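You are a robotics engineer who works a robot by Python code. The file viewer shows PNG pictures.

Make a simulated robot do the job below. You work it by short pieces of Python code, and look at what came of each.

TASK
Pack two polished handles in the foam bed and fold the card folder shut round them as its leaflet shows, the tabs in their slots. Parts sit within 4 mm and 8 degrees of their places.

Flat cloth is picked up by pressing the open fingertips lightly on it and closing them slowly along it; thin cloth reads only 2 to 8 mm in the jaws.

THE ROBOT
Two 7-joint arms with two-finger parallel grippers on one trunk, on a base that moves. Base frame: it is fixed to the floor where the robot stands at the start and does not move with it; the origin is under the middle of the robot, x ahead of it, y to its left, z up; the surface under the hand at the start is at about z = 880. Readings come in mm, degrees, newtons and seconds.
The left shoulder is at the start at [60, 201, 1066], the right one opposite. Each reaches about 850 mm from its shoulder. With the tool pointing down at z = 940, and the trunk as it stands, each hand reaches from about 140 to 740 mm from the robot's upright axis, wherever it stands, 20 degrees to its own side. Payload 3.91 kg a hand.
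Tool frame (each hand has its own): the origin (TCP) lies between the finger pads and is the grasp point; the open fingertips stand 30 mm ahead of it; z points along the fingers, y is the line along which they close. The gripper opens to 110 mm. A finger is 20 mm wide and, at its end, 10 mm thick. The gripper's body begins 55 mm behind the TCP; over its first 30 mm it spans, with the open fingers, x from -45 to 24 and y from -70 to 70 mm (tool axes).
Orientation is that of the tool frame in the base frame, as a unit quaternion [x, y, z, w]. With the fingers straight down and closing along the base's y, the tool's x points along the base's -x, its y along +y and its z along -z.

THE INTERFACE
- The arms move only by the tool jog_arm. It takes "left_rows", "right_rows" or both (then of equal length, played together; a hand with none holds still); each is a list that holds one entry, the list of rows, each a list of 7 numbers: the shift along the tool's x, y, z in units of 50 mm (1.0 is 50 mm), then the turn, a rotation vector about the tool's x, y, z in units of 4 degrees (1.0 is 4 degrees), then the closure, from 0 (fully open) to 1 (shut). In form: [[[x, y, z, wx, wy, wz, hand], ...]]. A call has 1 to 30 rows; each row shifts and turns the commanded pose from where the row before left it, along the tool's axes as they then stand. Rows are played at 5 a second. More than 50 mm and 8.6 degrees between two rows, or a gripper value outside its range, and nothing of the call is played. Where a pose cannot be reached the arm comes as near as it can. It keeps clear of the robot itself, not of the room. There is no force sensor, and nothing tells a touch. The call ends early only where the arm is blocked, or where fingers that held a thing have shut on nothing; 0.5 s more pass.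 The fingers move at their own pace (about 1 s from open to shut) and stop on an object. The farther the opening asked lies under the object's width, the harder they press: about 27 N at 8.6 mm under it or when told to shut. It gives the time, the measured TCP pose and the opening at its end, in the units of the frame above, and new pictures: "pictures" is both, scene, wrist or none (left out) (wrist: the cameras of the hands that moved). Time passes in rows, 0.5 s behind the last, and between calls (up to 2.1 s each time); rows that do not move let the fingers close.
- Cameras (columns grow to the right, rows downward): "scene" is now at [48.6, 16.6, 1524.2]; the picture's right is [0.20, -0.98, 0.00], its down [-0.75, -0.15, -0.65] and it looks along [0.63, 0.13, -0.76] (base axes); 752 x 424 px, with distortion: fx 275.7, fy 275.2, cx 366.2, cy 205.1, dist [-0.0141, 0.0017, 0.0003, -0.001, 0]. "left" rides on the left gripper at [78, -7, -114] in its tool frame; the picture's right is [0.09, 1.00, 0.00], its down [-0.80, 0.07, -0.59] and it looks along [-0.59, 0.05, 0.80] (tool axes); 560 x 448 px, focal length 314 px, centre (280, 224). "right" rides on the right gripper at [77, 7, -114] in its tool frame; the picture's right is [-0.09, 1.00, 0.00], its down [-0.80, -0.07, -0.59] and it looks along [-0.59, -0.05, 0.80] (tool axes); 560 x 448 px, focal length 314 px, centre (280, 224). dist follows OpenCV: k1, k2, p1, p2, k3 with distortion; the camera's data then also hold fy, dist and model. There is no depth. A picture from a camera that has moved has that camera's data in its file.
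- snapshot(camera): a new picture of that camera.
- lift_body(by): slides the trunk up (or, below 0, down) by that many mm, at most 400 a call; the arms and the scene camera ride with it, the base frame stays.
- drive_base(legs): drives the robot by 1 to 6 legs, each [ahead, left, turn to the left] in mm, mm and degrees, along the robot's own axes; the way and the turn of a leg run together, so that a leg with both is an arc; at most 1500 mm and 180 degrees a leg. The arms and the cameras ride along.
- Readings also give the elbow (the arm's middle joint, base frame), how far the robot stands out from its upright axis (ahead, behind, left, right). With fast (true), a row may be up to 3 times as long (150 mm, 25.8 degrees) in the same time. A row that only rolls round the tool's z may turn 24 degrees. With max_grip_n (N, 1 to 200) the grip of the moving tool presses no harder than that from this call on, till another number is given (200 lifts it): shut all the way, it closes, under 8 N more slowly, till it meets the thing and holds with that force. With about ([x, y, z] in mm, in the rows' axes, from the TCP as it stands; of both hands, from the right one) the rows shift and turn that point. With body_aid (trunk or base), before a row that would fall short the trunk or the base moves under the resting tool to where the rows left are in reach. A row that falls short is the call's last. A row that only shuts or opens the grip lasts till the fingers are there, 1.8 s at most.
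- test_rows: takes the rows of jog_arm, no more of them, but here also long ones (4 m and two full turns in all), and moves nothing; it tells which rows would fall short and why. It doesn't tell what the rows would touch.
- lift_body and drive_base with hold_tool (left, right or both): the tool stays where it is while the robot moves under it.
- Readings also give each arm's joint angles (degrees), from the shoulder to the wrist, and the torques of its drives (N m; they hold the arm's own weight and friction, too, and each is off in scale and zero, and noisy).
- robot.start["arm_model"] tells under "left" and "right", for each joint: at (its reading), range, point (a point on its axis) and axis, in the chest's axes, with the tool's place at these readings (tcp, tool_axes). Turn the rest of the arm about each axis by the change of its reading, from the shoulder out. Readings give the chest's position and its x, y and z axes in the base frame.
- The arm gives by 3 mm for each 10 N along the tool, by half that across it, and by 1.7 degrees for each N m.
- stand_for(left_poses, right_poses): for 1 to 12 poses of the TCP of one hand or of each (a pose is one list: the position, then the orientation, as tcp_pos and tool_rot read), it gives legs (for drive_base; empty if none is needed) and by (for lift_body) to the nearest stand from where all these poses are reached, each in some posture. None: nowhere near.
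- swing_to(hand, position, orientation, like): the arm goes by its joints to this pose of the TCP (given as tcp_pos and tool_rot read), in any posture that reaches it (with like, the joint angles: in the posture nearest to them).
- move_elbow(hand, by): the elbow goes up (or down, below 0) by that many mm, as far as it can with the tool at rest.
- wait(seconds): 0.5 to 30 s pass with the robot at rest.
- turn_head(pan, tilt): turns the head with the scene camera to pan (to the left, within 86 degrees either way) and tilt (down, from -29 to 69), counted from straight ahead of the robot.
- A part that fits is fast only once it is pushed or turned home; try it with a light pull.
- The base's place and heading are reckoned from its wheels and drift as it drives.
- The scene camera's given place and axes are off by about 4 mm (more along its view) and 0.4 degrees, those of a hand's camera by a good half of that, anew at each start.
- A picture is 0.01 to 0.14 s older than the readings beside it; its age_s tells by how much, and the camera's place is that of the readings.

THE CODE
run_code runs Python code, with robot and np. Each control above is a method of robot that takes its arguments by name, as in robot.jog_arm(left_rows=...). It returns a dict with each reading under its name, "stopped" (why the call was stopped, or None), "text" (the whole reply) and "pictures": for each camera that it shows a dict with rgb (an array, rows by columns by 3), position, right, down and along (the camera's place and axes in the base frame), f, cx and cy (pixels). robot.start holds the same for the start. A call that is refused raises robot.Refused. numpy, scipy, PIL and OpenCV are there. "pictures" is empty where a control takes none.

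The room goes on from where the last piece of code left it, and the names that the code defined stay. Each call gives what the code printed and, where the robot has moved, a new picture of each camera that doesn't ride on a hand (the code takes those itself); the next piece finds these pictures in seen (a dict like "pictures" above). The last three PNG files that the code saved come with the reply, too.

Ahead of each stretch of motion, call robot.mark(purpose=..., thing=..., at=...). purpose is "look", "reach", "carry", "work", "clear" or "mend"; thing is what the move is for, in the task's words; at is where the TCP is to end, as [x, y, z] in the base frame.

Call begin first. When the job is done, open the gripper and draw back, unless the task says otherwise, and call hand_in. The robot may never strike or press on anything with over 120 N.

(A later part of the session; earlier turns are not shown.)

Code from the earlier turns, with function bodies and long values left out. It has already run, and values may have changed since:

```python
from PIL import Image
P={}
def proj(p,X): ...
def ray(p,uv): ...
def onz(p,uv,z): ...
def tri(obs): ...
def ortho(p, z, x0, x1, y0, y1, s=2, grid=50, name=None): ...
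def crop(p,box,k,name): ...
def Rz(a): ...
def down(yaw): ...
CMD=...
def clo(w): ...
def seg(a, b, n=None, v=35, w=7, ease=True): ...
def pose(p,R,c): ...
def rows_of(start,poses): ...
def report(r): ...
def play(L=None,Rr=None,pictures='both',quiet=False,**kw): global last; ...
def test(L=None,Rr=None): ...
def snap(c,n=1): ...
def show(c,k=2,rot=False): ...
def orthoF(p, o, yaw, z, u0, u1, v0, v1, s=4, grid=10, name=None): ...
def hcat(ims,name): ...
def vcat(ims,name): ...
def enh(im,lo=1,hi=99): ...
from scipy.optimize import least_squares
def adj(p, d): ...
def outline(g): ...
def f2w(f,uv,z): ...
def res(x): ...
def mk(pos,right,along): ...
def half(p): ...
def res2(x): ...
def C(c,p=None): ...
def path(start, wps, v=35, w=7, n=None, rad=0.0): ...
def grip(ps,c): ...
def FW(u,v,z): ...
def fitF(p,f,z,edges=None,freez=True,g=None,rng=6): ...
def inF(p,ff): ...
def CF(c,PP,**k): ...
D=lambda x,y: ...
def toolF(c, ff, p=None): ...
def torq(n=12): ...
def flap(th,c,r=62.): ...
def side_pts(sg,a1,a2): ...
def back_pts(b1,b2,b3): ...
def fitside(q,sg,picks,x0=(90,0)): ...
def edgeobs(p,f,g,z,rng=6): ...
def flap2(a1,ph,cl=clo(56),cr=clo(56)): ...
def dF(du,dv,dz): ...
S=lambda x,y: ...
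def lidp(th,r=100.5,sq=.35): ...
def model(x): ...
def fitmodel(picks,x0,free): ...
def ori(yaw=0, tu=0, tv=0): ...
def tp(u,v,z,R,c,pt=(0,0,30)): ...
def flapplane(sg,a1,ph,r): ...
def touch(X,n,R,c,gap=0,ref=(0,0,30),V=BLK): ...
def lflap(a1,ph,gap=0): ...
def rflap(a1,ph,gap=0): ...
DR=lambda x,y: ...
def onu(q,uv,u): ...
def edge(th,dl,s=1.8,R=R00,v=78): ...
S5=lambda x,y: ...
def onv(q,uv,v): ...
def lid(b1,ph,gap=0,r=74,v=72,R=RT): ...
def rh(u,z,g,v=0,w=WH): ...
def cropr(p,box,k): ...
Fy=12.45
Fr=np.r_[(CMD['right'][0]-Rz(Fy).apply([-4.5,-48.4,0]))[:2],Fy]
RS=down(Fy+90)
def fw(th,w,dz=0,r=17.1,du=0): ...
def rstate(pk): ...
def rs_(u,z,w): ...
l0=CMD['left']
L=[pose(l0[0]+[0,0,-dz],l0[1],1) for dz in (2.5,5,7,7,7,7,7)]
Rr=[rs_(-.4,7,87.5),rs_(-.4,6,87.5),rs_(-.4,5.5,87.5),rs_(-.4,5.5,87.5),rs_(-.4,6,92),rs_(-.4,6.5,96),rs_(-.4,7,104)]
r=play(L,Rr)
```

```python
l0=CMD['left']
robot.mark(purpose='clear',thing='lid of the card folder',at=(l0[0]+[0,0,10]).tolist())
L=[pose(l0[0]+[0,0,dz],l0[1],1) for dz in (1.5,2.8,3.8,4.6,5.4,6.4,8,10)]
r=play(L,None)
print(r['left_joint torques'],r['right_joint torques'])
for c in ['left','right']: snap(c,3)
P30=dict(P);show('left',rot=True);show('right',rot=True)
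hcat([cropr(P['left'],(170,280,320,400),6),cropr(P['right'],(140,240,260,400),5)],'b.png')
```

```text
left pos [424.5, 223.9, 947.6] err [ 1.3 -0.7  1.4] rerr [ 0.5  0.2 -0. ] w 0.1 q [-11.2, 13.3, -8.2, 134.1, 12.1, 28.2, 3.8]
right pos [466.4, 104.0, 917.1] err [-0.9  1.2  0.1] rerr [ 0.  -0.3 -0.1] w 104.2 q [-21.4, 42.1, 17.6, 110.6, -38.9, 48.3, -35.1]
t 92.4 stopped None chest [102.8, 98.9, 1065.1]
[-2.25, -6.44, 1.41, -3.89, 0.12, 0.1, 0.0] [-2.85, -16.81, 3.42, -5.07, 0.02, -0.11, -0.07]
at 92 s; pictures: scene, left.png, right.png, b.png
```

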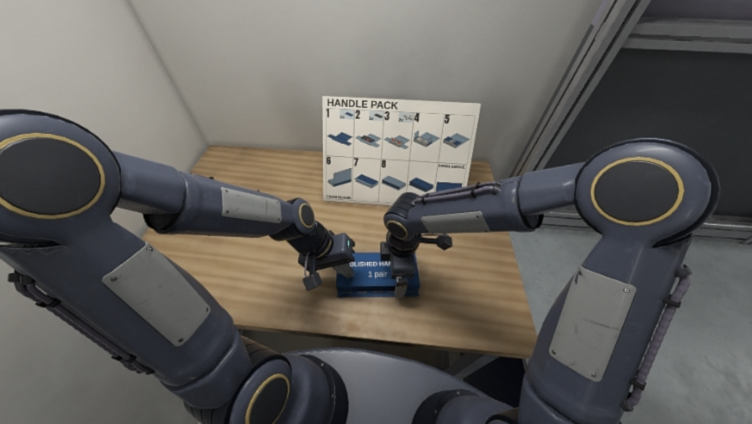

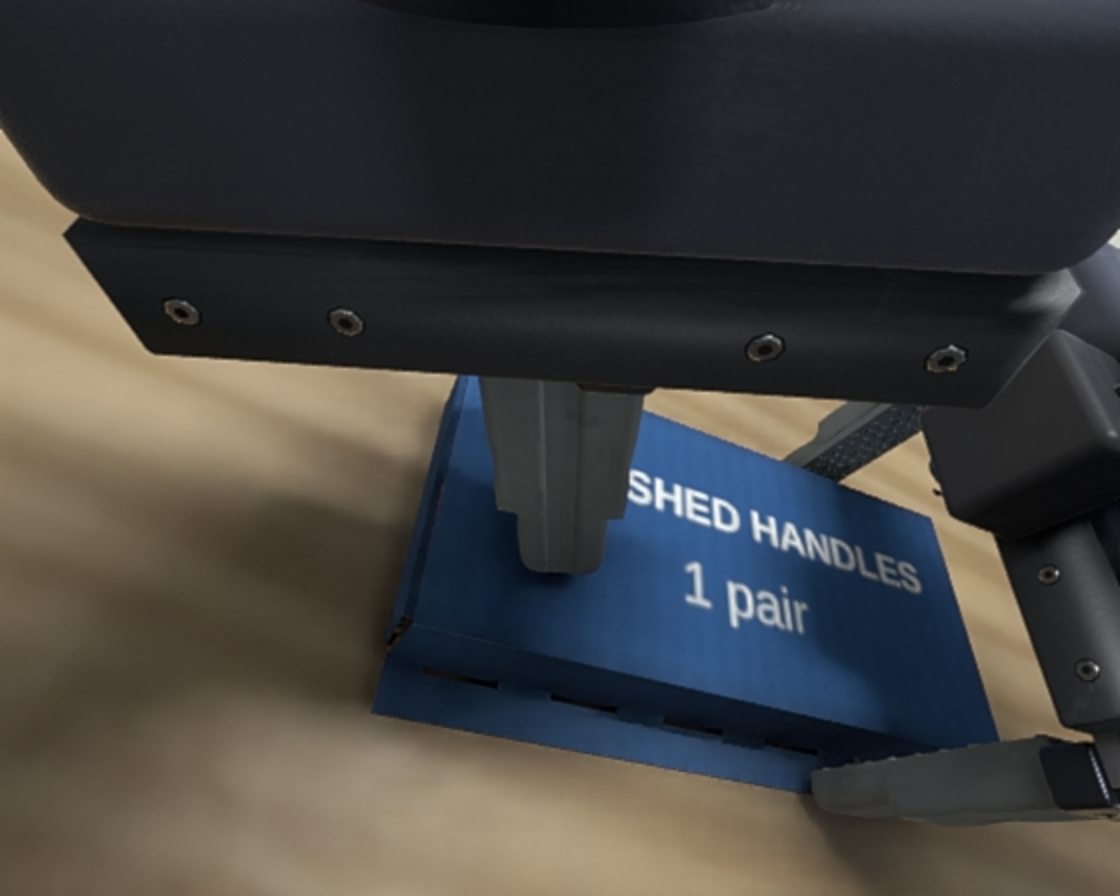

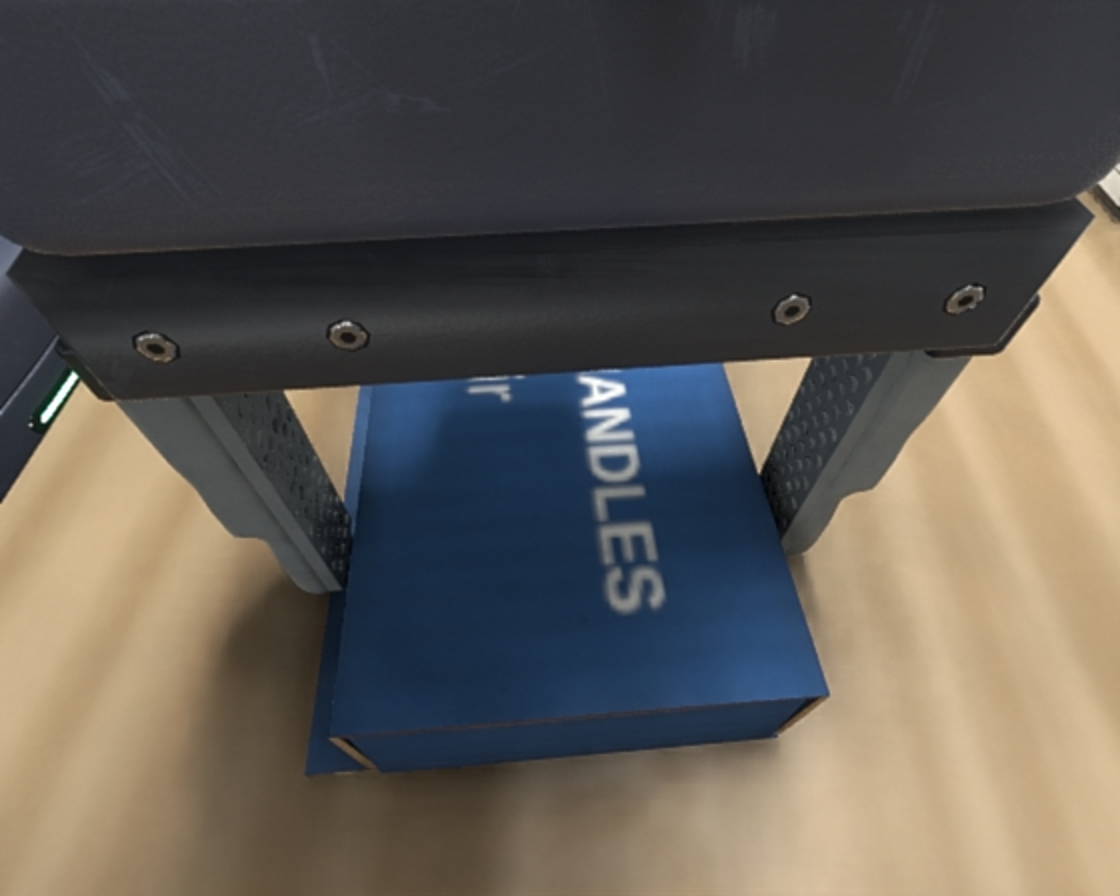

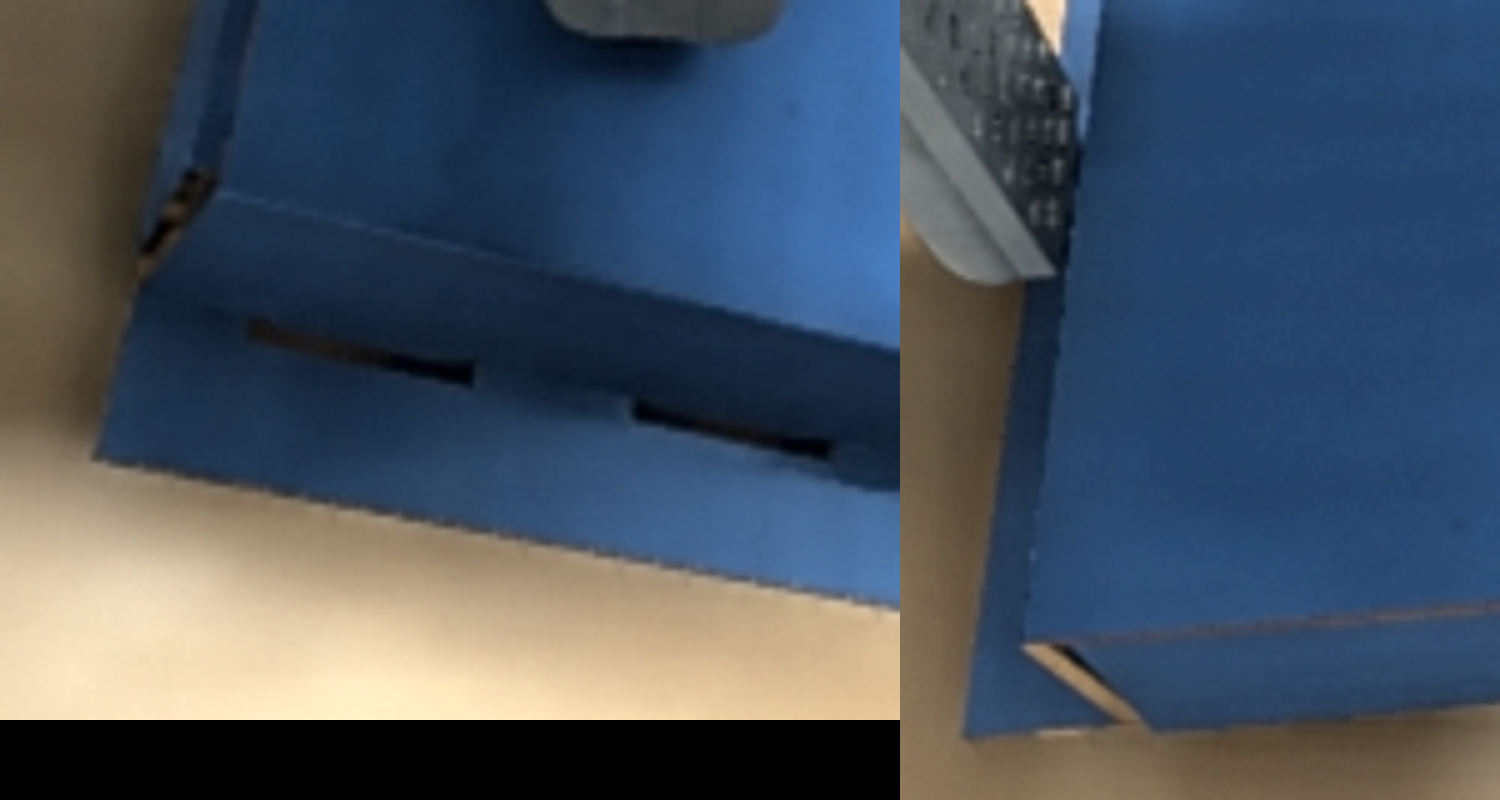

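```python
for c in ['left','right']: snap(c,8)
def cropg(p,box,k,g=2.2):
    return Image.fromarray(np.clip(p['rgb'].astype(float)*g,0,255).astype(np.uint8)).rotate(180).crop(box).resize(((box[2]-box[0])*k,(box[3]-box[1])*k),Image.BICUBIC)
hcat([cropg(P['right'],(148,355,208,395),12),cropg(P['right'],(370,335,430,375),12)],'a.png')
cropg(P['left'],(180,290,240,365),12).save('b.png')
```

```text
at 92 s; pictures: a.png, b.png
```

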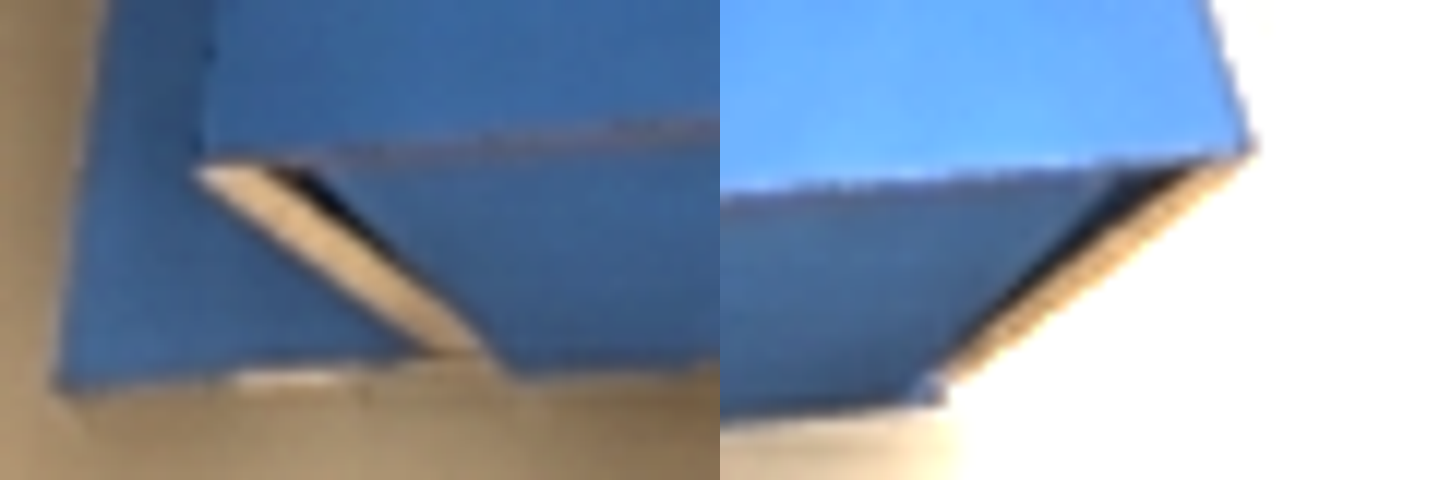

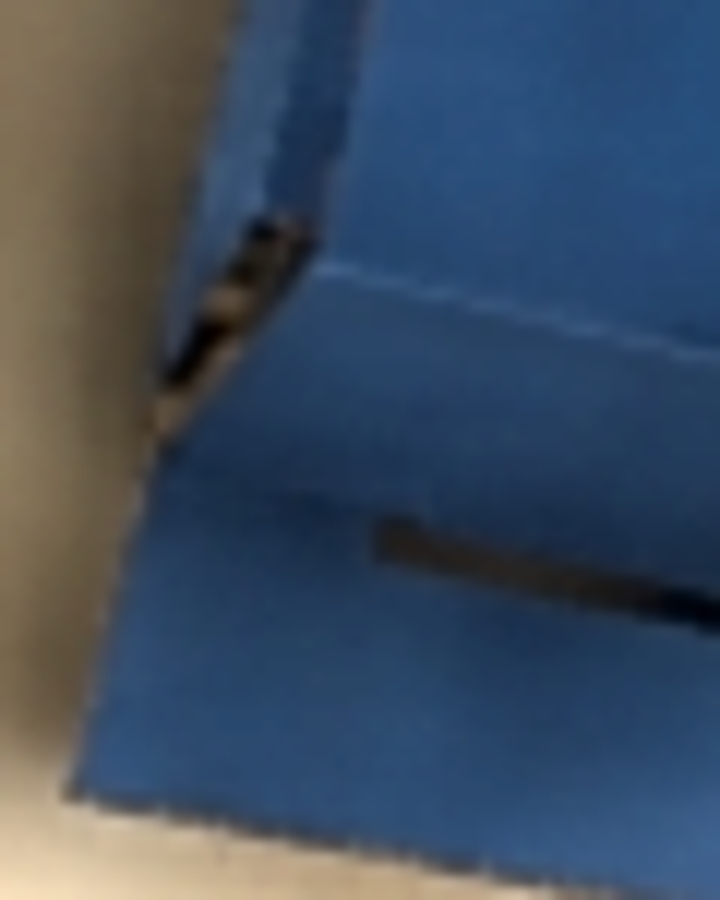

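```python
def Z(x0,y0,x,y,k=12): return (559-(x0+x/k-.5),447-(y0+y/k-.5))
x,res_,t=rstate({'f':(2*(148+57/12)-.5,2*(355+392/12)-.5),'b0':(2*(370+222/12)-.5,2*(335+400/12)-.5),'b1':(2*(370+530/12)-.5,2*(335+150/12)-.5),'b2':(2*(148+222/12)-.5,2*(355+168/12)-.5),'b3':(2*(148+455/12)-.5,2*(355+350/12)-.5)});print(x,res_,t)
q=inF(C('right'),[x[0],x[1],Fy,x[2]])
a,b=Z(148,355,308,170),Z(370,335,392,174)
for du in (-.5,0,.5): print(du,onu(q,a,-42.5+du),onu(q,b,42.5+du))
print(onz(q,Z(148,355,515,378),.5),onz(q,Z(370,335,185,407),.5))
p=C('left')
pk={(-58.6,97.6,.5):Z(180,290,66,797),(-45.2,97.6,31.5):Z(180,290,322,262),(-46.7,87,1.5):Z(180,290,372,560),(-58.6,0,0):None}
pk={k:v for k,v in pk.items() if v};pk[(45.5,-97.6,31.5)]=DR(931,519)
s_=least_squares(lambda y:np.concatenate([proj(p,f2w(y,k[:2],y[3]+k[2]))-v for k,v in pk.items()]),[457,152,12.4,877]);print(s_.x,s_.fun.round(1))
q=inF(p,s_.x);print(onz(q,Z(180,290,255,218),29),onz(q,Z(180,290,150,415),1))
```

```text
[455.76 153.34 875.93  89.    89.83  91.35] [-0.1 -1.6  0.1  1.6  0.1  0.3 -0.1 -0.1 -0.  -0.1 -0.6] [ -0.24 -49.93  41.02]
-0.5 [-43.   -96.41  26.78] [ 42.   -97.74  30.31]
0 [-42.5  -96.82  28.53] [ 42.5  -97.46  29.07]
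0.5 [-42.   -97.23  30.27] [ 43.   -97.18  27.83]
[-42.34 -97.96   0.5 ] [ 43.67 -98.38   0.5 ]
[458.68 151.23  11.88 877.25] [-0.3  0.4  0.7 -0.8 -0.4  0.4 -0.2  0. ]
[-42.83  99.89  29.  ] [-42.69  98.3    1.  ]
at 92 s; pictures: none, as the robot has not moved
```

```python
l0,r0=CMD['left'],CMD['right']
gL=tp(-20,160,130,ori(0,15),0);gR=pose(f2w(Fr,[0,-160],1040),RS,0)
L=path(l0,[pose(l0[0]+dF(0,8,40),l0[1],.9),gL],n=8,rad=14)
Rr=path(r0,[pose(r0[0]+[0,0,45],RS,0),gR],n=8,rad=12)
robot.mark(purpose='clear',thing='card folder',at=gR[0].tolist())
r=play(L,Rr)
r=robot.wait(seconds=1.5);print(r['left_width'],r['right_width'])
for c in ['left','right','scene']: snap(c,3)
show('left',rot=True);show('right',rot=True);crop(P['scene'],(280,190,480,320),6,'s.png')
```

```text
left pos [407.8, 309.8, 1039.4] err [ 1.9 -2.6  0.4] rerr [ 0.3  0.1 -0.1] w 109.9 q [-12.0, -6.5, -10.9, 125.7, -8.2, 58.0, 16.6]
right pos [492.1, -4.4, 1040.3] err [0.3 1.7 0.3] rerr [ 0.2 -0.3 -0.1] w 109.4 q [-7.0, 20.1, 22.1, 107.3, -27.4, 66.4, -60.0]
t 94.5 stopped None chest [102.4, 98.7, 1065.1]
109.9 109.4
at 96 s; pictures: scene, left.png, right.png, s.png
```

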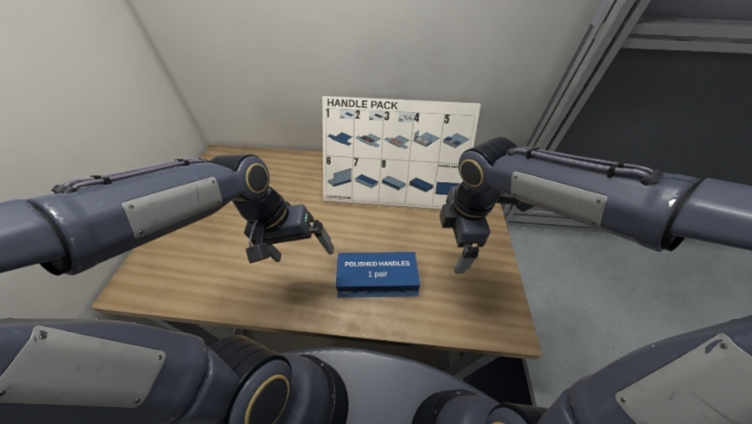

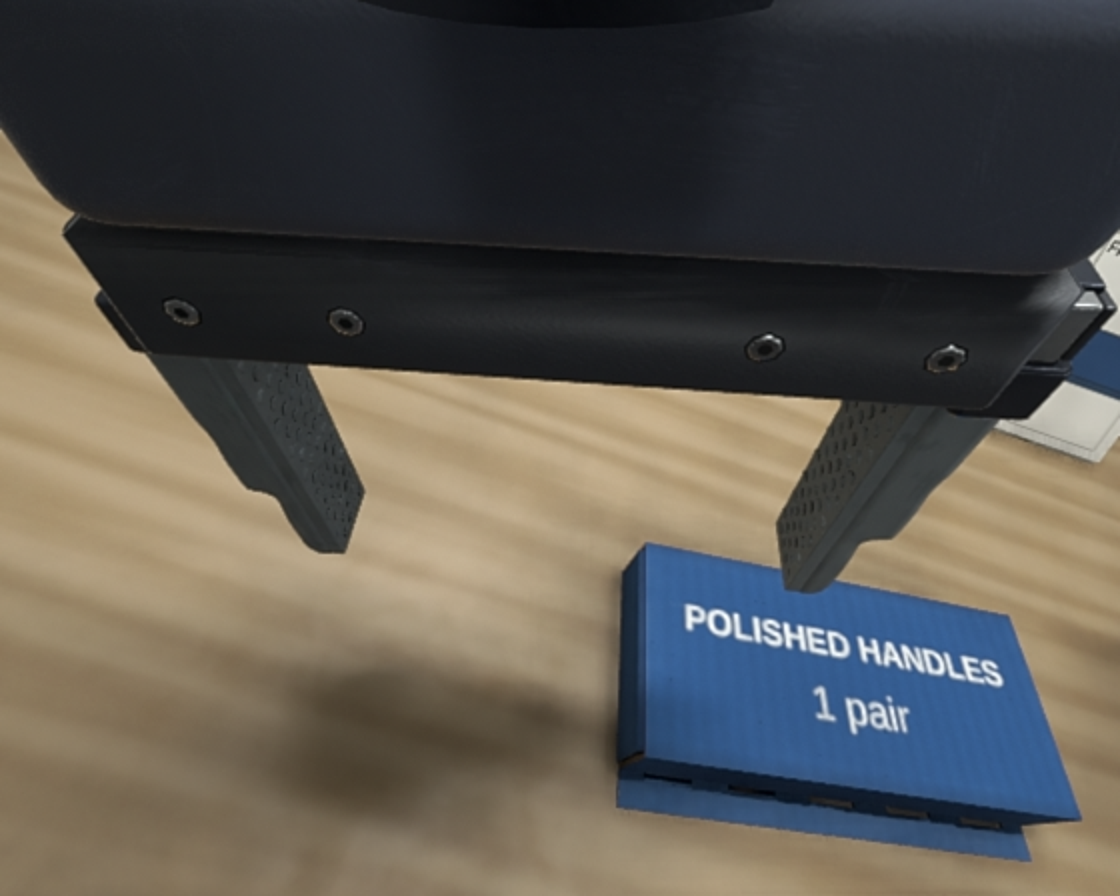

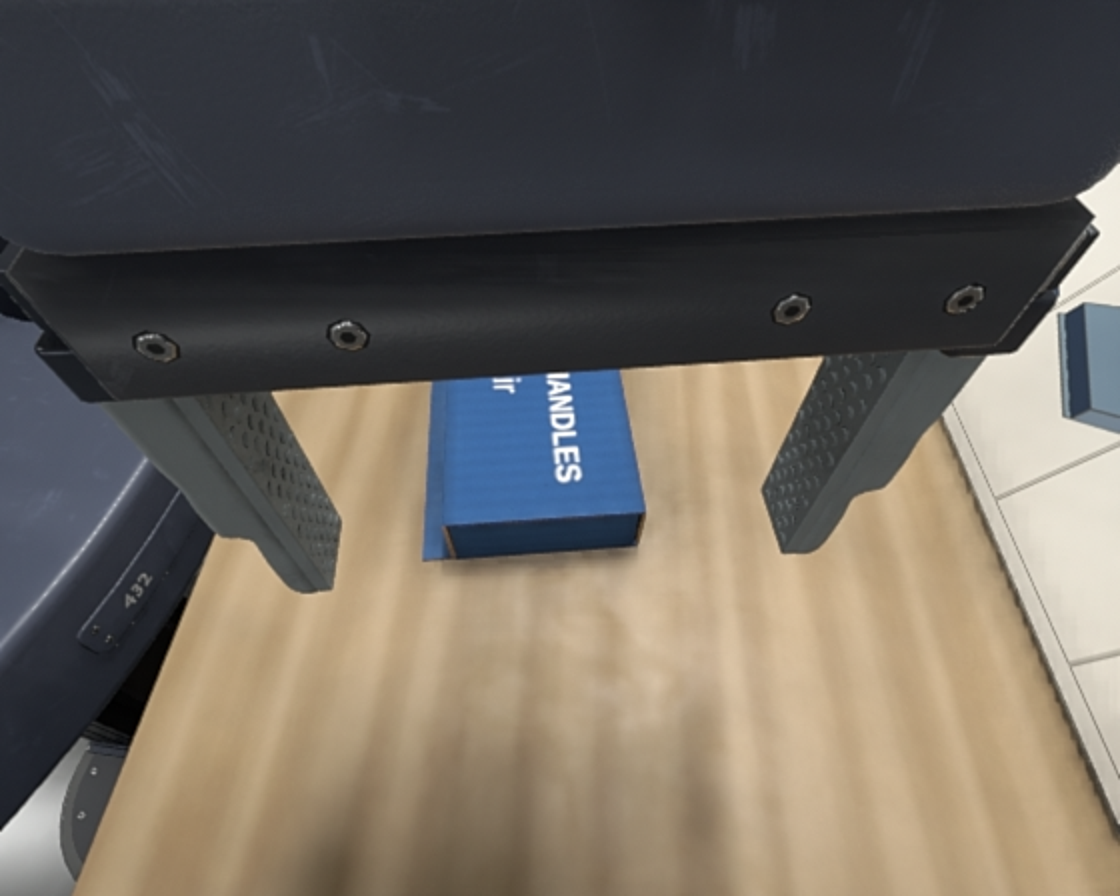

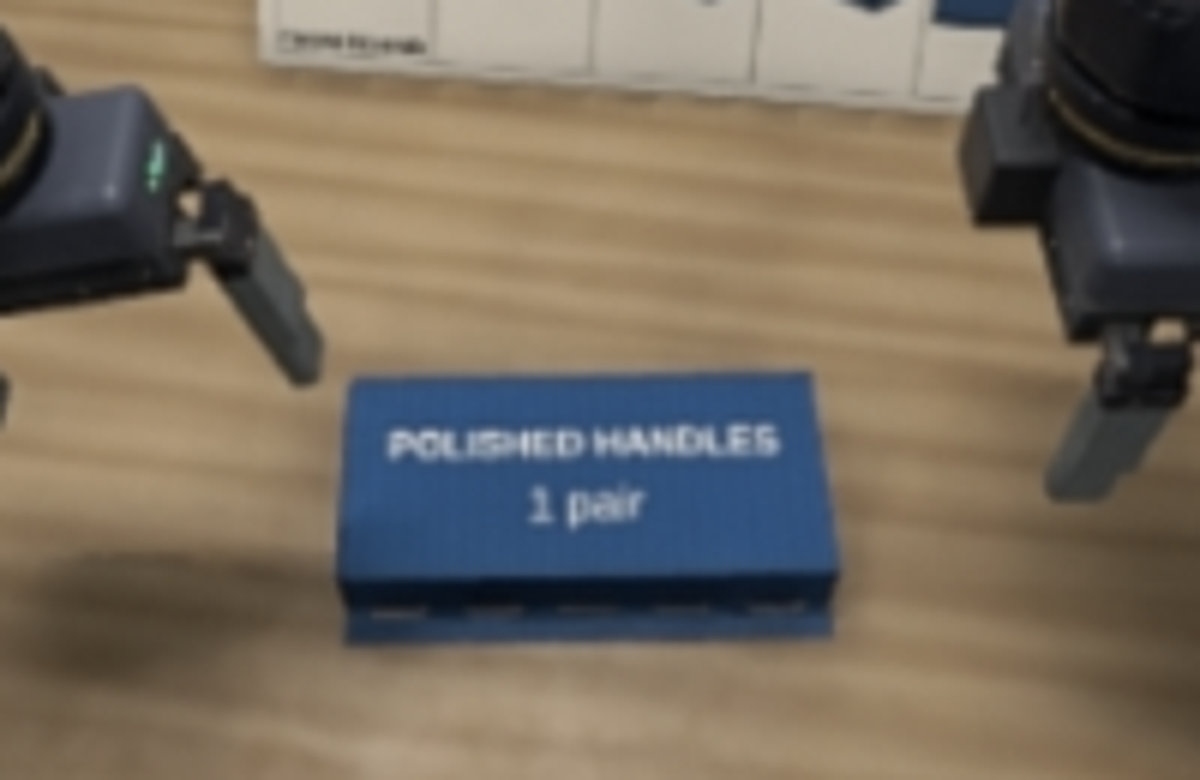

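Request:
hand_in()

```text
Handed in.
```

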